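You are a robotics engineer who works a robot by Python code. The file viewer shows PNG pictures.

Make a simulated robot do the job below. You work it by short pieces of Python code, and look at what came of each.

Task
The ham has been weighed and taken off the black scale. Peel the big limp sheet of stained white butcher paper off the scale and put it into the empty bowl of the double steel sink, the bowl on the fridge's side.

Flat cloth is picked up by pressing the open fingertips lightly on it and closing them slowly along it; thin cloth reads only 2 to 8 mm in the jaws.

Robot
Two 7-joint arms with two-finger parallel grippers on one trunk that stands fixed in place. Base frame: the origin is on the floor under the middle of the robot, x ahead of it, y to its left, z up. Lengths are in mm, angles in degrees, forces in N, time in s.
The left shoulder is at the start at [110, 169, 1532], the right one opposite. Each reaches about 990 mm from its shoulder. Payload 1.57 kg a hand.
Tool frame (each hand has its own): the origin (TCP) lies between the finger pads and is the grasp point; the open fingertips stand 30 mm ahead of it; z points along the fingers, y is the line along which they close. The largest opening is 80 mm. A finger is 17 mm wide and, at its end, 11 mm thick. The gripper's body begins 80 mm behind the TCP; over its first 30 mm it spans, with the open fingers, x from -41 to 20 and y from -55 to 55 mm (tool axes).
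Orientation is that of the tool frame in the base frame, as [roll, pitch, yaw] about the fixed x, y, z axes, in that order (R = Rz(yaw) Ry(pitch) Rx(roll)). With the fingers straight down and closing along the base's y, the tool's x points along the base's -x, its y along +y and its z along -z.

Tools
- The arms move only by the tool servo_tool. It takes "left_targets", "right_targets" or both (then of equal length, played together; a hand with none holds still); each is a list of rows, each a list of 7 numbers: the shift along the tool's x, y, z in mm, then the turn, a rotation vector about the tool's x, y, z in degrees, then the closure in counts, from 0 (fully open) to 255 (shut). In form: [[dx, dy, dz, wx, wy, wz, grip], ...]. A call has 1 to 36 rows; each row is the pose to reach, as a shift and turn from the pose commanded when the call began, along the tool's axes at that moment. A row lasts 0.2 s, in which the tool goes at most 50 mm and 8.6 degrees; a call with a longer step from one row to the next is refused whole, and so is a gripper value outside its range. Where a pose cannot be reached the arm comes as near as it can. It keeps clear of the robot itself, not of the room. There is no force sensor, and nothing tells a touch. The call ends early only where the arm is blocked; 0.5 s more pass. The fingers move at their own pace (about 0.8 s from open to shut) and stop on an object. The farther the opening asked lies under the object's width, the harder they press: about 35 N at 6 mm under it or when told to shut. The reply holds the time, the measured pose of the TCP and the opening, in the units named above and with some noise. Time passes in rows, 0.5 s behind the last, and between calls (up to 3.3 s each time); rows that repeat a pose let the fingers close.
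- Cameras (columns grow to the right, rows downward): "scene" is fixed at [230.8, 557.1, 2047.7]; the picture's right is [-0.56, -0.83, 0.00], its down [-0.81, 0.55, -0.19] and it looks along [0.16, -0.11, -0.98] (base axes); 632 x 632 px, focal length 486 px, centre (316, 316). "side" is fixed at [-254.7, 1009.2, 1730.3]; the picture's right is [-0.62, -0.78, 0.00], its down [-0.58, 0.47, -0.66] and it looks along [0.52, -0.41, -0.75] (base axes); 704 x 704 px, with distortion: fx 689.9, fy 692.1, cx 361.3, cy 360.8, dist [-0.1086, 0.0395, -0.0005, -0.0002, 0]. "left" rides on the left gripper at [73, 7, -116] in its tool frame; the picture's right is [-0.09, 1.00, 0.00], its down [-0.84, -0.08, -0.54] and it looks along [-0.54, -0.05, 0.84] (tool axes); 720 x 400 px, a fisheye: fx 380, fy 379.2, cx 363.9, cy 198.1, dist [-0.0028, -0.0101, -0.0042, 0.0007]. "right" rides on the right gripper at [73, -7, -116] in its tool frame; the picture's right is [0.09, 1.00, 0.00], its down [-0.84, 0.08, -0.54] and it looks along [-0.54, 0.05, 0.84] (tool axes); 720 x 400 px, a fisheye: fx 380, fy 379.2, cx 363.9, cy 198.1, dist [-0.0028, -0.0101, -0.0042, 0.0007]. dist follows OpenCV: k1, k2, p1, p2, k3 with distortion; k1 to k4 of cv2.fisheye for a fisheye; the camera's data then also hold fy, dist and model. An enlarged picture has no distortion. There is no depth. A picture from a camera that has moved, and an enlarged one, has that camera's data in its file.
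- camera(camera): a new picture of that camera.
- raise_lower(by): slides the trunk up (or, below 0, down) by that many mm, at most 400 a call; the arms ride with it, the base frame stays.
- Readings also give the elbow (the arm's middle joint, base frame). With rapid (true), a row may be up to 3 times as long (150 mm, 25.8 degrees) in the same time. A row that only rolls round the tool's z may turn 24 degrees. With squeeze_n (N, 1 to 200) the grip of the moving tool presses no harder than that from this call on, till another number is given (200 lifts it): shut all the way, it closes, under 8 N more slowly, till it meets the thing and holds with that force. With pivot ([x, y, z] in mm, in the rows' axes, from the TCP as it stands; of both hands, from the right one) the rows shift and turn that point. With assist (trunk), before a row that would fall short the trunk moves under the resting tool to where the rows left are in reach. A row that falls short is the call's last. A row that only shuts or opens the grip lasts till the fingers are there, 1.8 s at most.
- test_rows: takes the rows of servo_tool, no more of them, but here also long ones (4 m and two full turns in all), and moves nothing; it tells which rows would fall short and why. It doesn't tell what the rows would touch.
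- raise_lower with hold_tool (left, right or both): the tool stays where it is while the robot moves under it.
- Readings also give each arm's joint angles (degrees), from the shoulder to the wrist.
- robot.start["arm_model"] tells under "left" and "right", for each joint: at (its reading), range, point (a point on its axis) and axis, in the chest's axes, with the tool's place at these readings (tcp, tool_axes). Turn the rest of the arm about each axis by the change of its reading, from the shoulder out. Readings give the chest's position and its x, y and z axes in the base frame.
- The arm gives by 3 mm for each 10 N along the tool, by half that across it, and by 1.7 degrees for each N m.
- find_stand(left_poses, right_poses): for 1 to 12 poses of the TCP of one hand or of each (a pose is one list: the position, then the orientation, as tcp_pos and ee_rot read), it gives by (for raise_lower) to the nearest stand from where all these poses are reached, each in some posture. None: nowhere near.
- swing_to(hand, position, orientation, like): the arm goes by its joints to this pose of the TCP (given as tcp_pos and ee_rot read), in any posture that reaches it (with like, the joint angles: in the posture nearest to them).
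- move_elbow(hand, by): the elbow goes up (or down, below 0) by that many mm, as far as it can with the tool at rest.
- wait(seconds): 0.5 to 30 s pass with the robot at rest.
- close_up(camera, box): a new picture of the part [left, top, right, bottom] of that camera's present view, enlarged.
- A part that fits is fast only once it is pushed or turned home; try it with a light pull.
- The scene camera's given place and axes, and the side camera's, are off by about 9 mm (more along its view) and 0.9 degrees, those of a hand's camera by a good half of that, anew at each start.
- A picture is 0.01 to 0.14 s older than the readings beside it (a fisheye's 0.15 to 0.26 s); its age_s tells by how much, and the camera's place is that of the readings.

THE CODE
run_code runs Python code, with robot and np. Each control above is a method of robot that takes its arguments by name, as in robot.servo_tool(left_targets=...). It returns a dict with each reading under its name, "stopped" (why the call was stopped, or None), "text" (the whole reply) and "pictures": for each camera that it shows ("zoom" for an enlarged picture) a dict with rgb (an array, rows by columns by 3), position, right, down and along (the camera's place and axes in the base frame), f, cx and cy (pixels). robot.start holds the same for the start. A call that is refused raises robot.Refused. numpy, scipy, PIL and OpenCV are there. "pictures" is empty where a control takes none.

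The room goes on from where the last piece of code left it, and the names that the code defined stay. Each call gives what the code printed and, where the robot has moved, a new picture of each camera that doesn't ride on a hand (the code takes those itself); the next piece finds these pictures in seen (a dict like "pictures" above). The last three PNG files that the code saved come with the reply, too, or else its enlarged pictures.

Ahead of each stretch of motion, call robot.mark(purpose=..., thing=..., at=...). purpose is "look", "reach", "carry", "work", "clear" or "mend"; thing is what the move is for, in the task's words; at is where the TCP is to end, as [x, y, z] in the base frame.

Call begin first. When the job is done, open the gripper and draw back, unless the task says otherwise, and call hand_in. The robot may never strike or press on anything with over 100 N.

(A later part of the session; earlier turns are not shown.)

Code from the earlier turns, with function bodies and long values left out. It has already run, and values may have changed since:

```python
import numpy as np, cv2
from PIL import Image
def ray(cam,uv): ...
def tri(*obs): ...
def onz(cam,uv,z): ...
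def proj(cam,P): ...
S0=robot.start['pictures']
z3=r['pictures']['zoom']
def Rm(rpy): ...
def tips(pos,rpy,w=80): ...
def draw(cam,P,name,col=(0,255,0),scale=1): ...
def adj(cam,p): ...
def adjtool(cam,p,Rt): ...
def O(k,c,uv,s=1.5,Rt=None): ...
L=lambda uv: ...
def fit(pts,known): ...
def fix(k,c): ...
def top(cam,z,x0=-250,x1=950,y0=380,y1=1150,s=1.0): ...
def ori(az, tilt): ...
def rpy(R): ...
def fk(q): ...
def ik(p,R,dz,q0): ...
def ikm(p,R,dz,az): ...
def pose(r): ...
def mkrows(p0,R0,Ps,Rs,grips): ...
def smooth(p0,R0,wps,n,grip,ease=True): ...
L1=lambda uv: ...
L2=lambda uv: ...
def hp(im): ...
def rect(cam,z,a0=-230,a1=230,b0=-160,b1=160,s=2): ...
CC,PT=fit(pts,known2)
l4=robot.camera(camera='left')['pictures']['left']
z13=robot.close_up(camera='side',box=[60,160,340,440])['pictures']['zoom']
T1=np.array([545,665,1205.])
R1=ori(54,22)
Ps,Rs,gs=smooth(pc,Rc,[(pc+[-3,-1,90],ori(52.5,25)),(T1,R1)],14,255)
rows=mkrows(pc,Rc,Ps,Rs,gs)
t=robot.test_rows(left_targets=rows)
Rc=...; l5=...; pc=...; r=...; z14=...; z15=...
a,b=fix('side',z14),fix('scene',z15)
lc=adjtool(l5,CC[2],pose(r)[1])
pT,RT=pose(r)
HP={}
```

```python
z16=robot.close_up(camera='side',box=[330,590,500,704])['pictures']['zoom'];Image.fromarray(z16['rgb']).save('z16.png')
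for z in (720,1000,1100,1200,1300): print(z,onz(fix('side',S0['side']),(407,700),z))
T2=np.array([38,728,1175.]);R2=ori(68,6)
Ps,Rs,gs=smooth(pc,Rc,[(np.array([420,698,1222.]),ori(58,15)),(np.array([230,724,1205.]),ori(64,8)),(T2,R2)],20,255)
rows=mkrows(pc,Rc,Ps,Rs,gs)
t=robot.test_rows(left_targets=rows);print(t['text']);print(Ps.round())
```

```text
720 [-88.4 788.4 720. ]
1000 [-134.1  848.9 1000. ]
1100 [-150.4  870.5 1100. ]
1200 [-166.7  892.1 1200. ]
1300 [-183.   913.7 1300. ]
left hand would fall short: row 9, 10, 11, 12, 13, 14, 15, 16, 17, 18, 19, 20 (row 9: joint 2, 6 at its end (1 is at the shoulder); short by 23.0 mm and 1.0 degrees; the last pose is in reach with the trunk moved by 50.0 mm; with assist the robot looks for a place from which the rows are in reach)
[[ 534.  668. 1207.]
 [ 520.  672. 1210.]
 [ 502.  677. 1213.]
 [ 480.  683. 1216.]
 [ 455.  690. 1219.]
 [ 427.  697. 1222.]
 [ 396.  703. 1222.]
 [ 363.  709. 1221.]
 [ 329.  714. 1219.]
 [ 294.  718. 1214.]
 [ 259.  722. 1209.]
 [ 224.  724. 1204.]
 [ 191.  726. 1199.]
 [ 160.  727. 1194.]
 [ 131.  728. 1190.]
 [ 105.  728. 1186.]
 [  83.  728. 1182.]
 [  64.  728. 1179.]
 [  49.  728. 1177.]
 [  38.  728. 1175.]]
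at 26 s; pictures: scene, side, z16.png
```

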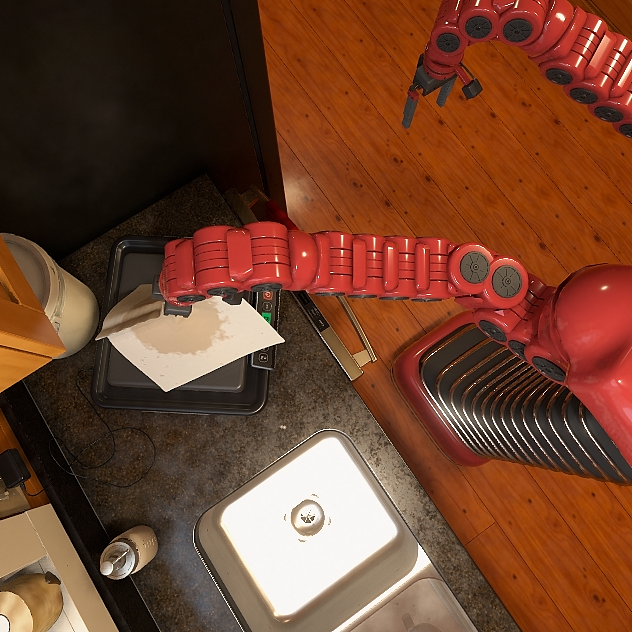

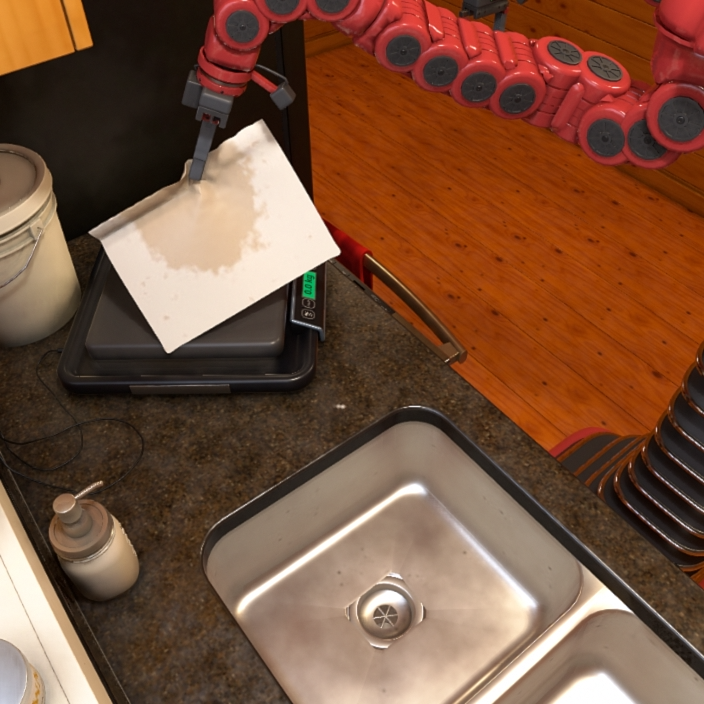

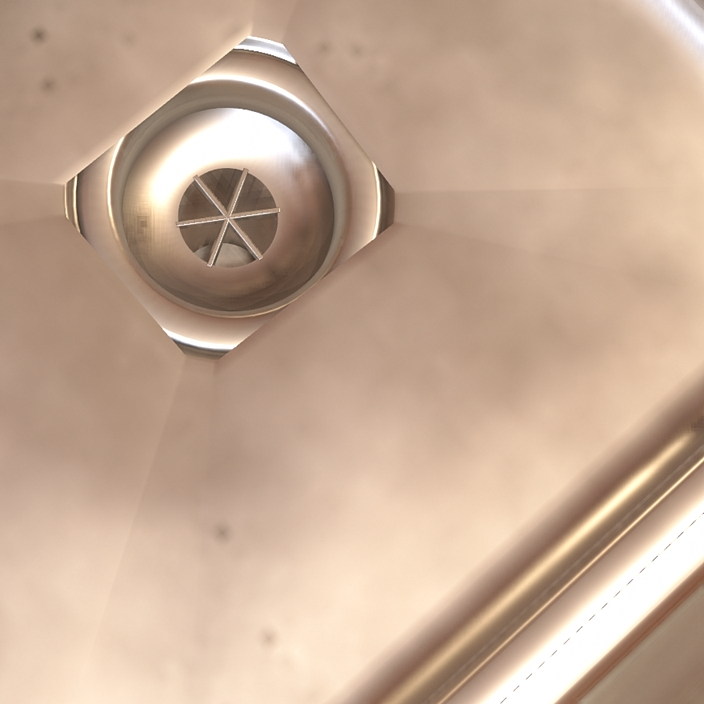

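```python
for z in (720,1000,1100,1200): print('thing at picture edge',z,onz(fix('side',z3),(495,692),z))
robot.mark(purpose='carry',thing='butcher paper',at=T2.tolist())
r=robot.raise_lower(by=50);print(r['left_tcp_pos'],r['chest position'])
pc=pc+[0,0,50]
ok=False
for (zm1,zm2,z3_,t2,t3) in [(1245,1205,1172,8,5),(1232,1190,1160,8,4),(1222,1175,1150,8,4)]:
    T2=np.array([38,730,z3_*1.]);R2=ori(68,t3)
    Ps,Rs,gs=smooth(pc,Rc,[(np.array([420,700,zm1]),ori(58,15)),(np.array([230,730,zm2]),ori(64,t2)),(T2,R2)],20,255)
    rows=mkrows(pc,Rc,Ps,Rs,gs)
    t=robot.test_rows(left_targets=rows);print(t['text'])
    if 'every row is in reach' in t['text']: ok=True;break
if ok:
    r=robot.servo_tool(left_targets=rows);print(r['text'])
    pc,Rc=T2.copy(),R2.copy()
    l6=robot.camera(camera='left')['pictures']['left']
    Image.fromarray(l6['rgb']).save('l6.png')
```

```text
thing at picture edge 720 [-235.   651.1  720. ]
thing at picture edge 1000 [-240.1  749.6 1000. ]
thing at picture edge 1100 [-241.9  784.7 1100. ]
thing at picture edge 1200 [-243.8  819.9 1200. ]
[543.4, 662.4, 1256.0] [4.3, 2.2, 1371.1]
every row is in reach
clock: 32.2
left_tcp_pos: [35.9, 727.8, 1173.6]
left_ee_rot: [180.0, 5.4, -112.2]
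left_gripper_width: 1.4
left_joint angles: [50.3, 35.3, 30.9, 5.6, -11.3, -38.5, -49.3]
left_elbow: [116.5, 533.4, 1386.3]
right_tcp_pos: [631.5, 19.7, 1197.6]
right_ee_rot: [-179.9, -0.1, 179.9]
right_gripper_width: 79.9
right_joint angles: [22.8, 37.6, -26.3, 3.8, 20.4, -39.3, 37.3]
right_elbow: [480.1, -98.0, 1417.8]
left joints allow a turn about the tool's z of: [120.0, -220.0]
trunk travel left (down, up): [-770.0, 120.0]
chest position: [3.3, 1.2, 1361.0]
chest axes: [[1.0, 0.0, -0.0019], [0.0, 1.0, -0.0016], [0.0019, 0.0016, 1.0]]
at 32 s; pictures: scene, side, l6.png
```

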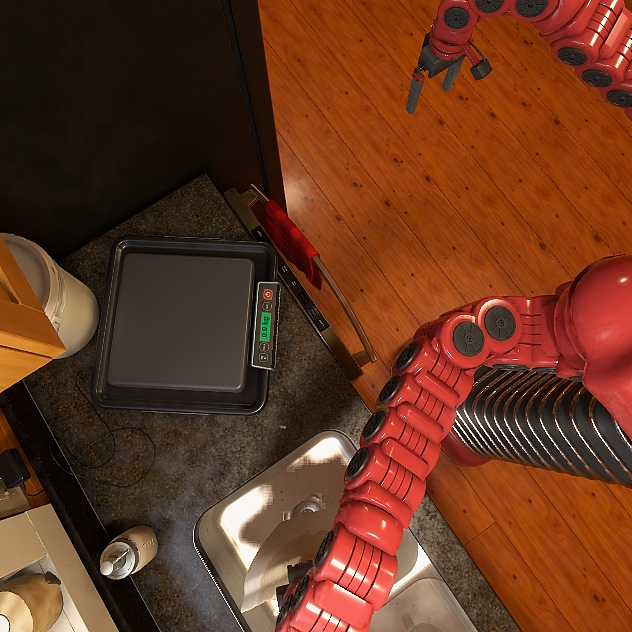

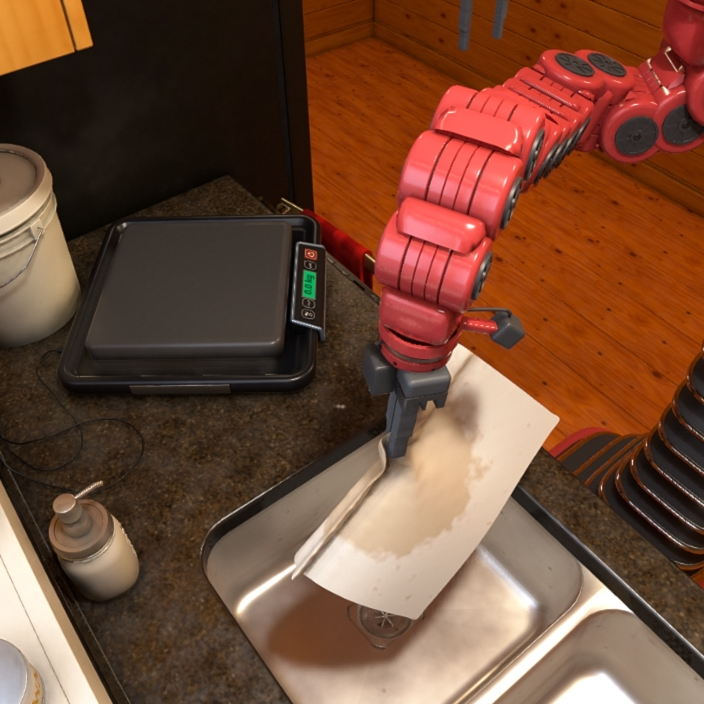

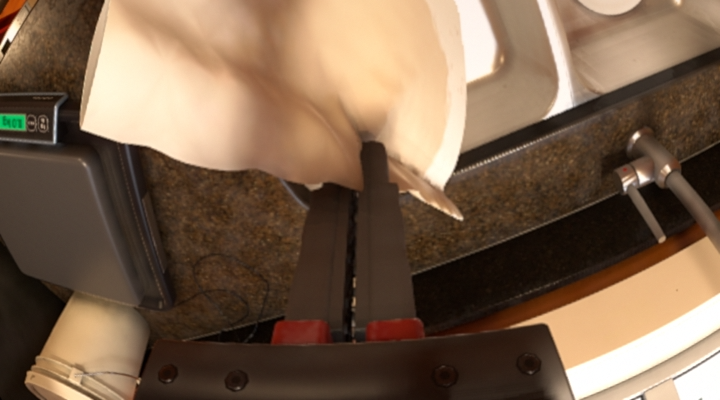

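```python
pT,RT=pose(r);a=fix('side',seen['side']);b=fix('scene',seen['scene']);lc=adjtool(l6,CC[2],RT)
rf,e1=tri((a,(291,578)),(lc,(463,219)));rn,e2=tri((a,(459,345)),(lc,(82,129)))
print('ridge far',rf,e1,'ridge near',rn,e2,np.linalg.norm(rf-rn))
def atdist(cam,uv,P,D):
    o,d=ray(cam,uv);m=(P-o)@d;h=np.linalg.norm(o+m*d-P)
    s=np.sqrt(max(D*D-h*h,0));return (o+(m+s)*d).round()
ln=atdist(a,(559,419),rn,223);lf=atdist(a,(416,618),rf,207)
print('low near',ln,'low far',lf,np.linalg.norm(ln-lf))
zz=robot.close_up(camera='scene',box=[190,430,392,632])['pictures']['zoom'];Image.fromarray(zz['rgb']).save('zz.png')
```

```text
ridge far [  19.5  875.6 1051.9] [4.3, 4.3] ridge near [  43.5  649.  1238.8] [0.3, 0.3] 294.7120119710087
low near [ -17.  515. 1071.] low far [-51. 756. 898.] 298.60676482625104
at 36 s; pictures: zz.png
```

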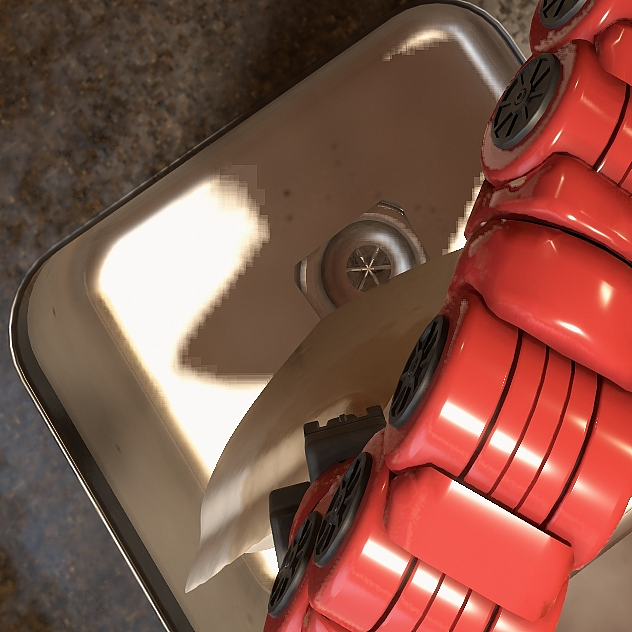

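```python
ok=False
for zend in (830,850,870):
    T3=np.array([36,742,zend*1.]);R3=ori(67,19)
    Ps,Rs,gs=smooth(pc,Rc,[(np.array([40,749,1085.]),ori(67,13)),(np.array([40,751,990.]),ori(67,16)),(T3,R3)],16,255)
    rows=mkrows(pc,Rc,Ps,Rs,gs)
    t=robot.test_rows(left_targets=rows);print(t['text'])
    if 'every row is in reach' in t['text']: ok=True;break
if ok:
    robot.mark(purpose='carry',thing='butcher paper',at=T3.tolist())
    r=robot.servo_tool(left_targets=rows);print(r['text'])
    pc,Rc=T3.copy(),R3.copy()
    l7=robot.camera(camera='left')['pictures']['left']
    Image.fromarray(l7['rgb']).save('l7.png')
    z17=robot.close_up(camera='side',box=[190,330,620,704])['pictures']['zoom'];Image.fromarray(z17['rgb']).save('z17.png')
```

```text
every row is in reach
clock: 43.1
left_tcp_pos: [33.3, 742.0, 831.2]
left_ee_rot: [179.9, 19.1, -113.1]
left_gripper_width: 1.0
left_joint angles: [64.9, 14.0, 25.1, 8.7, 46.6, -24.8, -38.8]
left_elbow: [38.8, 475.9, 1102.5]
right_tcp_pos: [631.8, 19.6, 1197.4]
right_ee_rot: [-179.9, -0.1, 179.9]
right_gripper_width: 79.9
right_joint angles: [22.6, 37.4, -26.2, 4.0, 19.9, -39.5, 37.3]
right_elbow: [475.7, -99.1, 1417.1]
left joints allow a turn about the tool's z of: [130.0, -240.0]
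trunk travel left (down, up): [-761.0, 129.0]
chest position: [3.3, 1.1, 1360.8]
chest axes: [[1.0, 0.0, -0.0019], [0.0, 1.0, -0.0015], [0.0019, 0.0015, 1.0]]
at 44 s; pictures: scene, side, l7.png, z17.png
```

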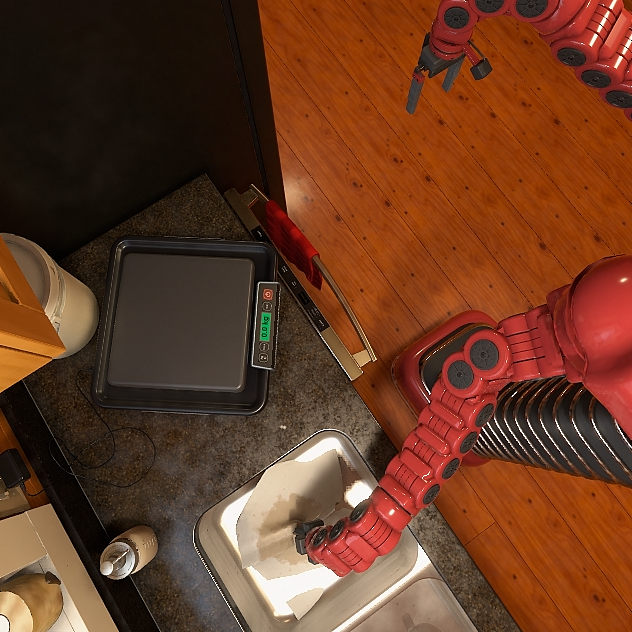

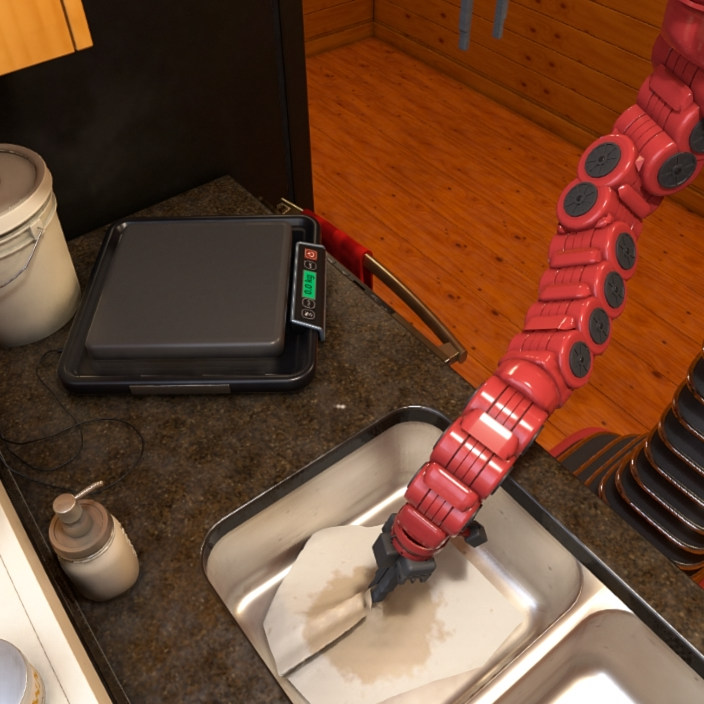

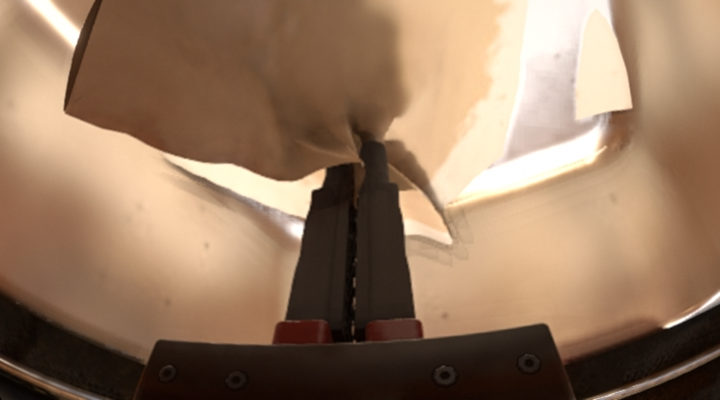

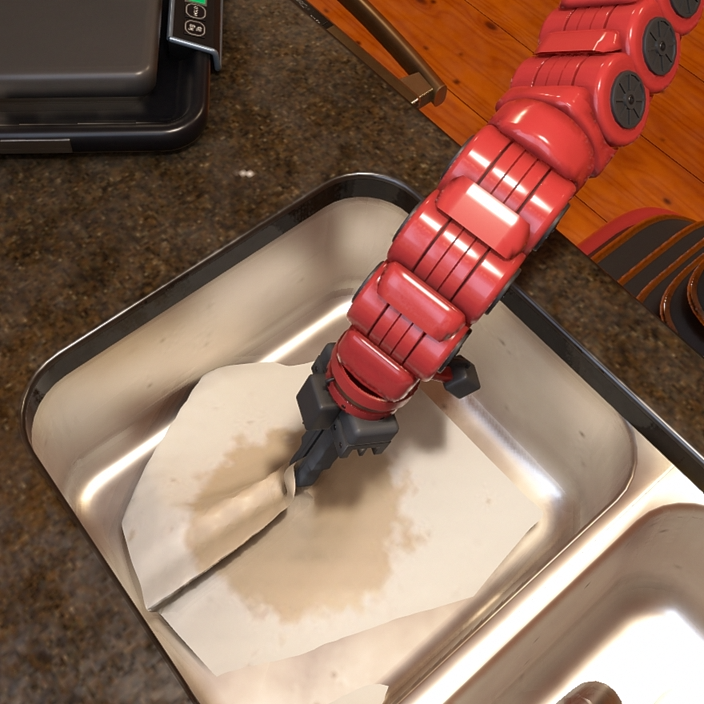

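```python
T4=np.array([70,690,1130.]);R4=ori(67,3)
Ps,Rs,gs=smooth(pc,Rc,[(np.array([38,730,960.]),ori(67,14)),(T4,R4)],12,0)
rows=[[0,0,0,0,0,0,0]]+mkrows(pc,Rc,Ps,Rs,gs)
t=robot.test_rows(left_targets=rows);print(t['text'])
if 'every row is in reach' in t['text']:
    robot.mark(purpose='clear',thing='butcher paper',at=T4.tolist())
    r=robot.servo_tool(left_targets=rows);print(r['text'])
    pc,Rc=T4.copy(),R4.copy()
    l8=robot.camera(camera='left')['pictures']['left']
    Image.fromarray(cv2.resize(l8['rgb'],None,fx=1.5,fy=1.5,interpolation=cv2.INTER_CUBIC)).save('l8.png')
    z18=robot.close_up(camera='side',box=[190,330,620,704])['pictures']['zoom'];Image.fromarray(z18['rgb']).save('z18.png')
```

```text
left hand would fall short: row 9, 10, 11, 12, 13 (row 9: joint 3, 6 at its end (1 is at the shoulder); short by 10.0 mm and 1.0 degrees; no clear posture reaches the last pose from here; it does with the tool turned by [-6.0, -14.0, -1.0] degrees about the base axes; with assist the robot looks for a place from which the rows are in reach)
at 47 s; pictures: scene, side
```

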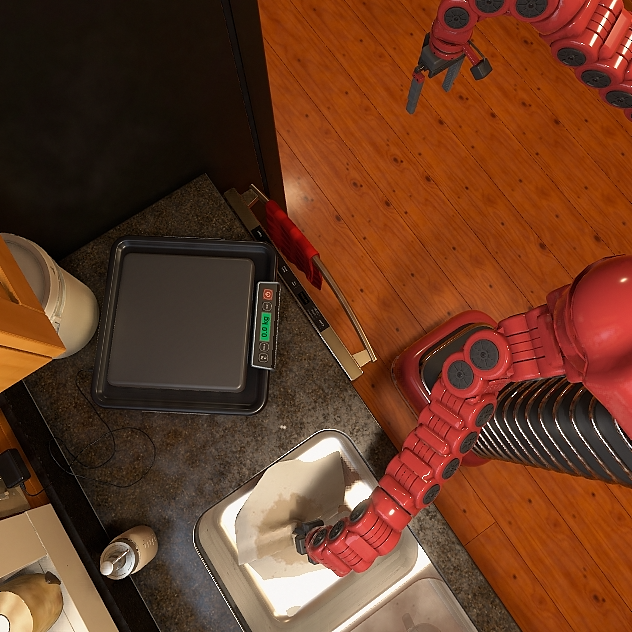

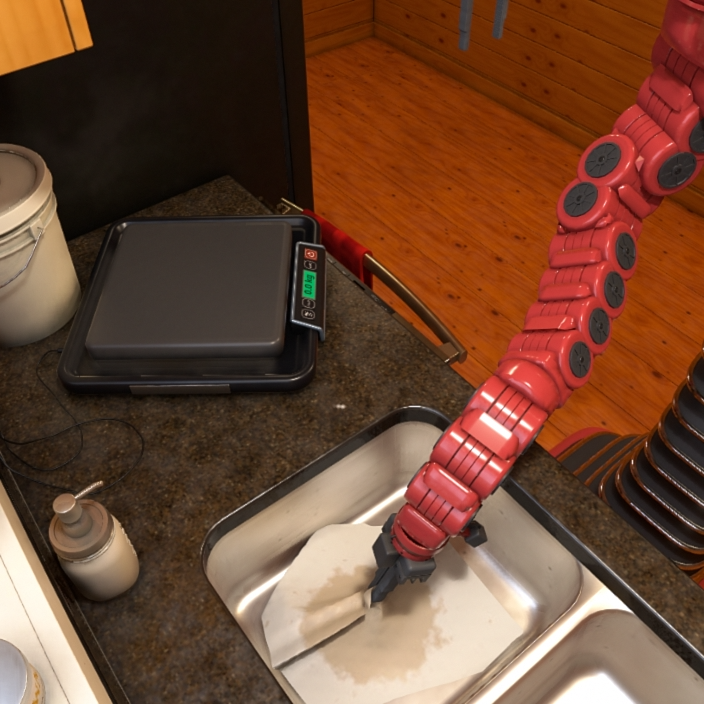

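```python
ok=False
for T4,t4 in [([50,745,1120.],10),([45,745,1080.],12),([40,742,1040.],14)]:
    T4=np.array(T4);R4=ori(67,t4)
    Ps,Rs,gs=smooth(pc,Rc,[(np.array([38,744,950.]),ori(67,16)),(T4,R4)],11,0)
    rows=[[0,0,0,0,0,0,0]]+mkrows(pc,Rc,Ps,Rs,gs)
    t=robot.test_rows(left_targets=rows);print(t['text'])
    if 'every row is in reach' in t['text']: ok=True;break
if ok:
    robot.mark(purpose='clear',thing='butcher paper',at=T4.tolist())
    r=robot.servo_tool(left_targets=rows);print(r['text'])
    pc,Rc=T4.copy(),R4.copy()
    l8=robot.camera(camera='left')['pictures']['left']
    Image.fromarray(cv2.resize(l8['rgb'],None,fx=1.5,fy=1.5,interpolation=cv2.INTER_CUBIC)).save('l8.png')
    z18=robot.close_up(camera='side',box=[190,330,620,704])['pictures']['zoom'];Image.fromarray(z18['rgb']).save('z18.png')
```

```text
every row is in reach
clock: 54.6
left_tcp_pos: [47.6, 743.8, 1119.6]
left_ee_rot: [179.8, 10.2, -112.9]
left_gripper_width: 80.0
left_joint angles: [52.2, 27.6, 33.2, 9.8, 16.7, -39.5, -42.0]
left_elbow: [93.8, 525.9, 1311.7]
right_tcp_pos: [631.9, 19.4, 1197.5]
right_ee_rot: [-179.9, -0.1, 179.9]
right_gripper_width: 79.9
right_joint angles: [22.5, 37.4, -26.0, 4.1, 20.0, -39.6, 37.3]
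right_elbow: [479.2, -100.0, 1413.7]
left joints allow a turn about the tool's z of: [130.0, -220.0]
trunk travel left (down, up): [-761.0, 129.0]
chest position: [2.0, 0.9, 1358.7]
chest axes: [[1.0, -0.0001, -0.0022], [0.0, 1.0, -0.0017], [0.0022, 0.0017, 1.0]]
at 55 s; pictures: scene, side, l8.png, z18.png
```

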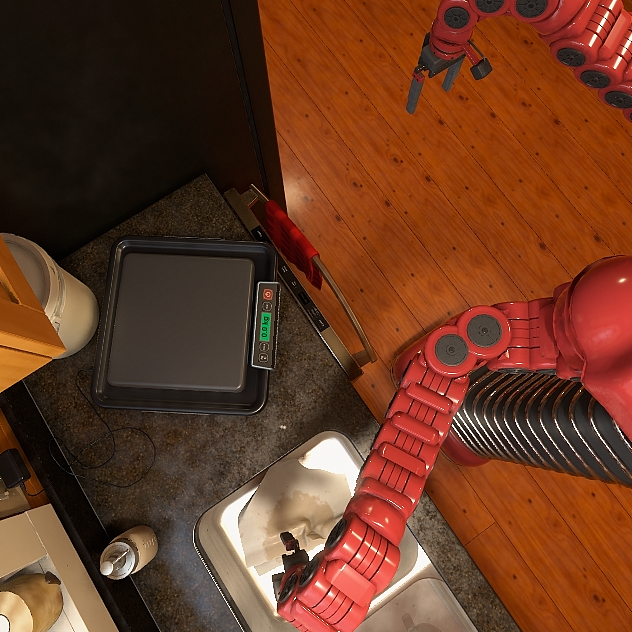

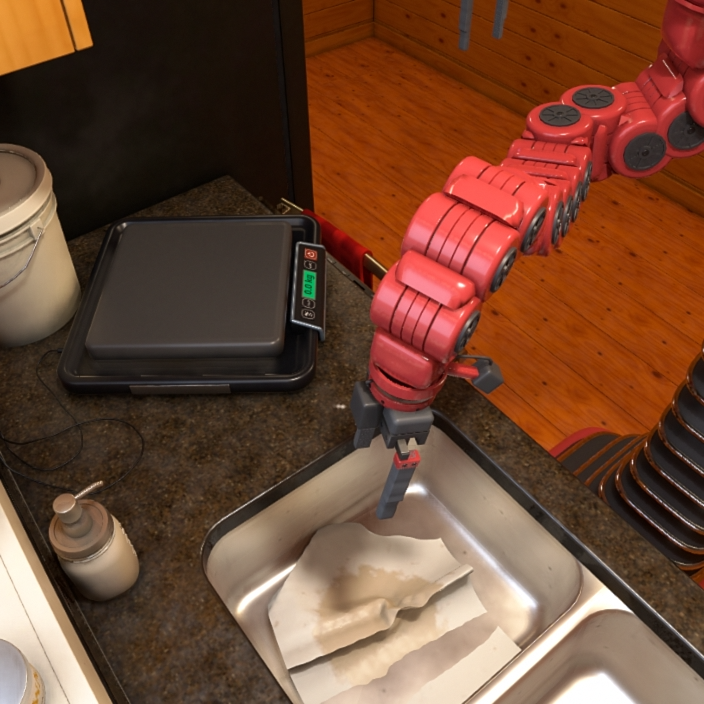

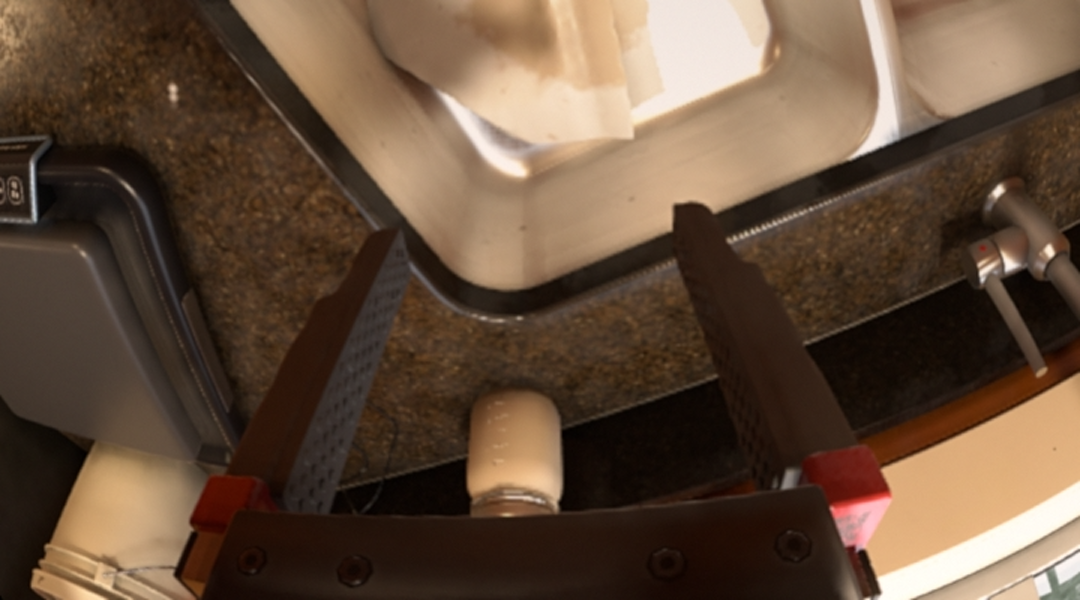

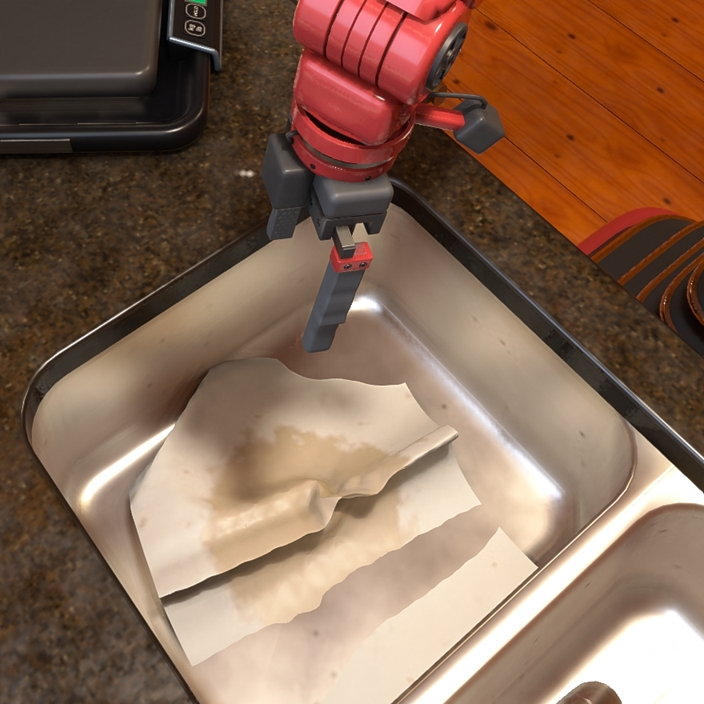

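```python
f1=robot.camera(camera='side')['pictures']['side'];f2=robot.camera(camera='scene')['pictures']['scene']
Image.fromarray(np.hstack([cv2.addWeighted(f1['rgb'],.5,S0['side']['rgb'],.5,0)[:632],cv2.addWeighted(f2['rgb'],.5,S0['scene']['rgb'],.5,0)])).save('cmp.png')
z19=robot.close_up(camera='side',box=[250,480,560,704])['pictures']['zoom'];Image.fromarray(z19['rgb']).save('z19.png')
z20=robot.close_up(camera='scene',box=[190,420,440,632])['pictures']['zoom'];Image.fromarray(z20['rgb']).save('z20.png')
```

```text
at 55 s; pictures: cmp.png, z19.png, z20.png
```

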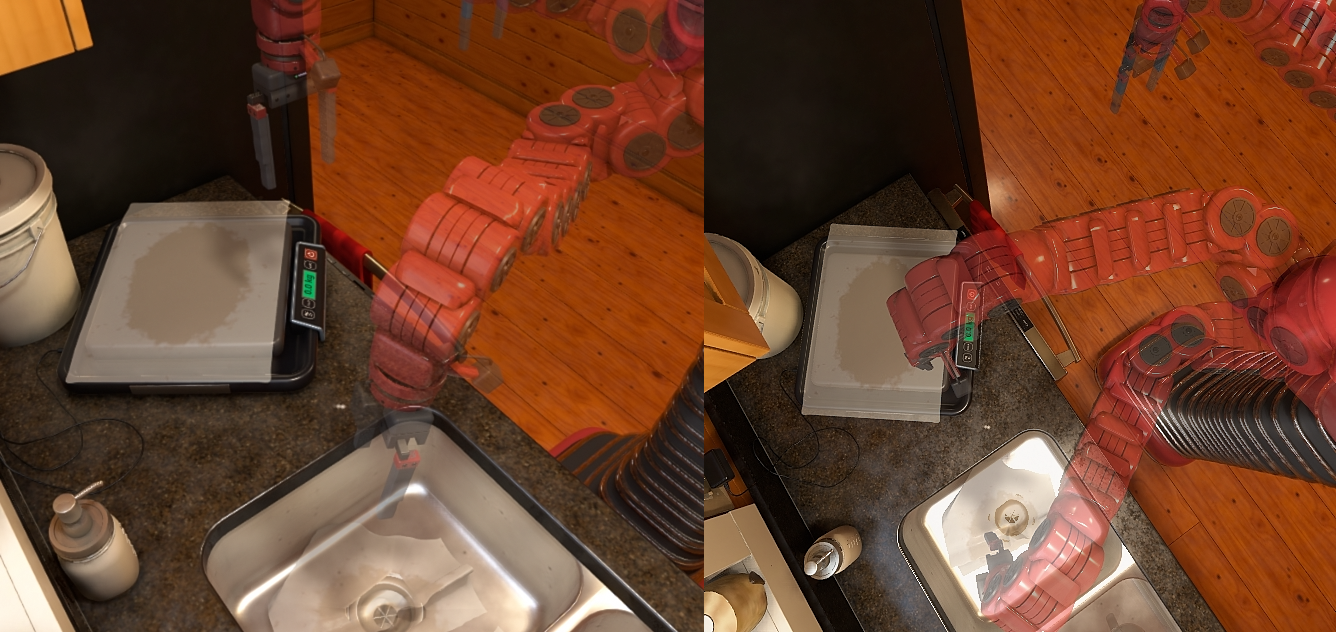

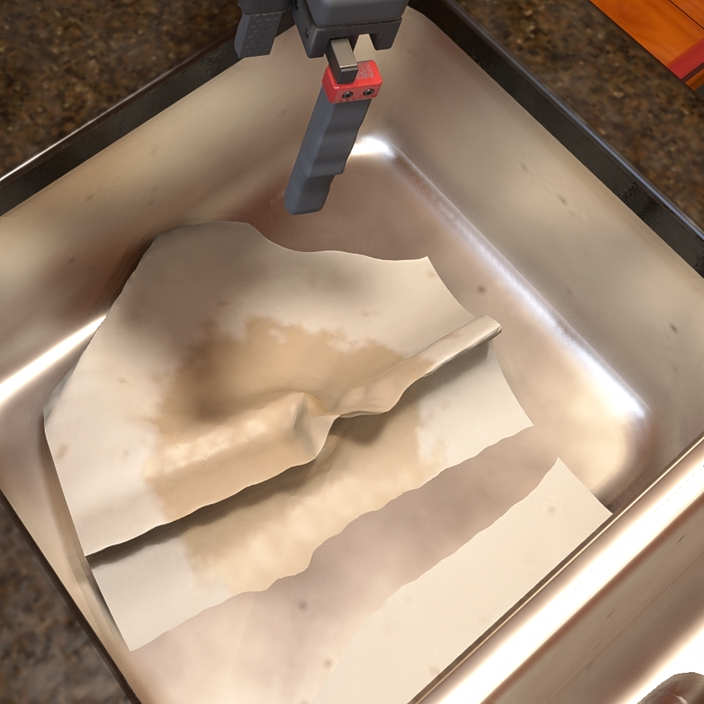

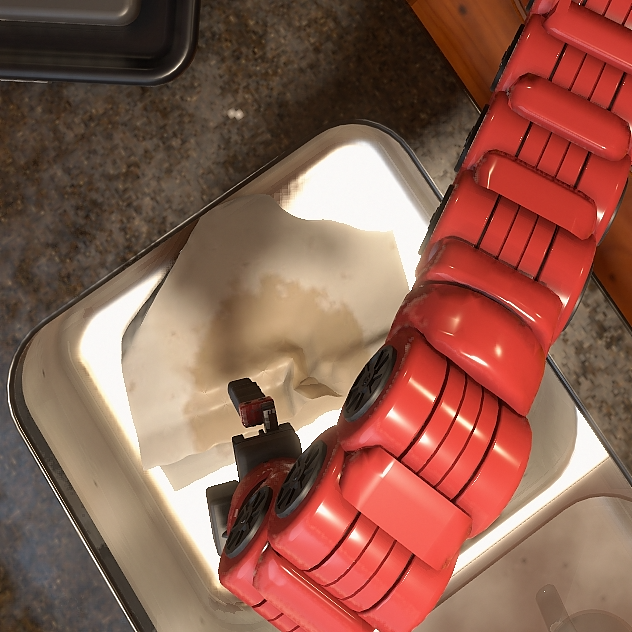

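Request:
hand_in()

```text
Handed in.
```

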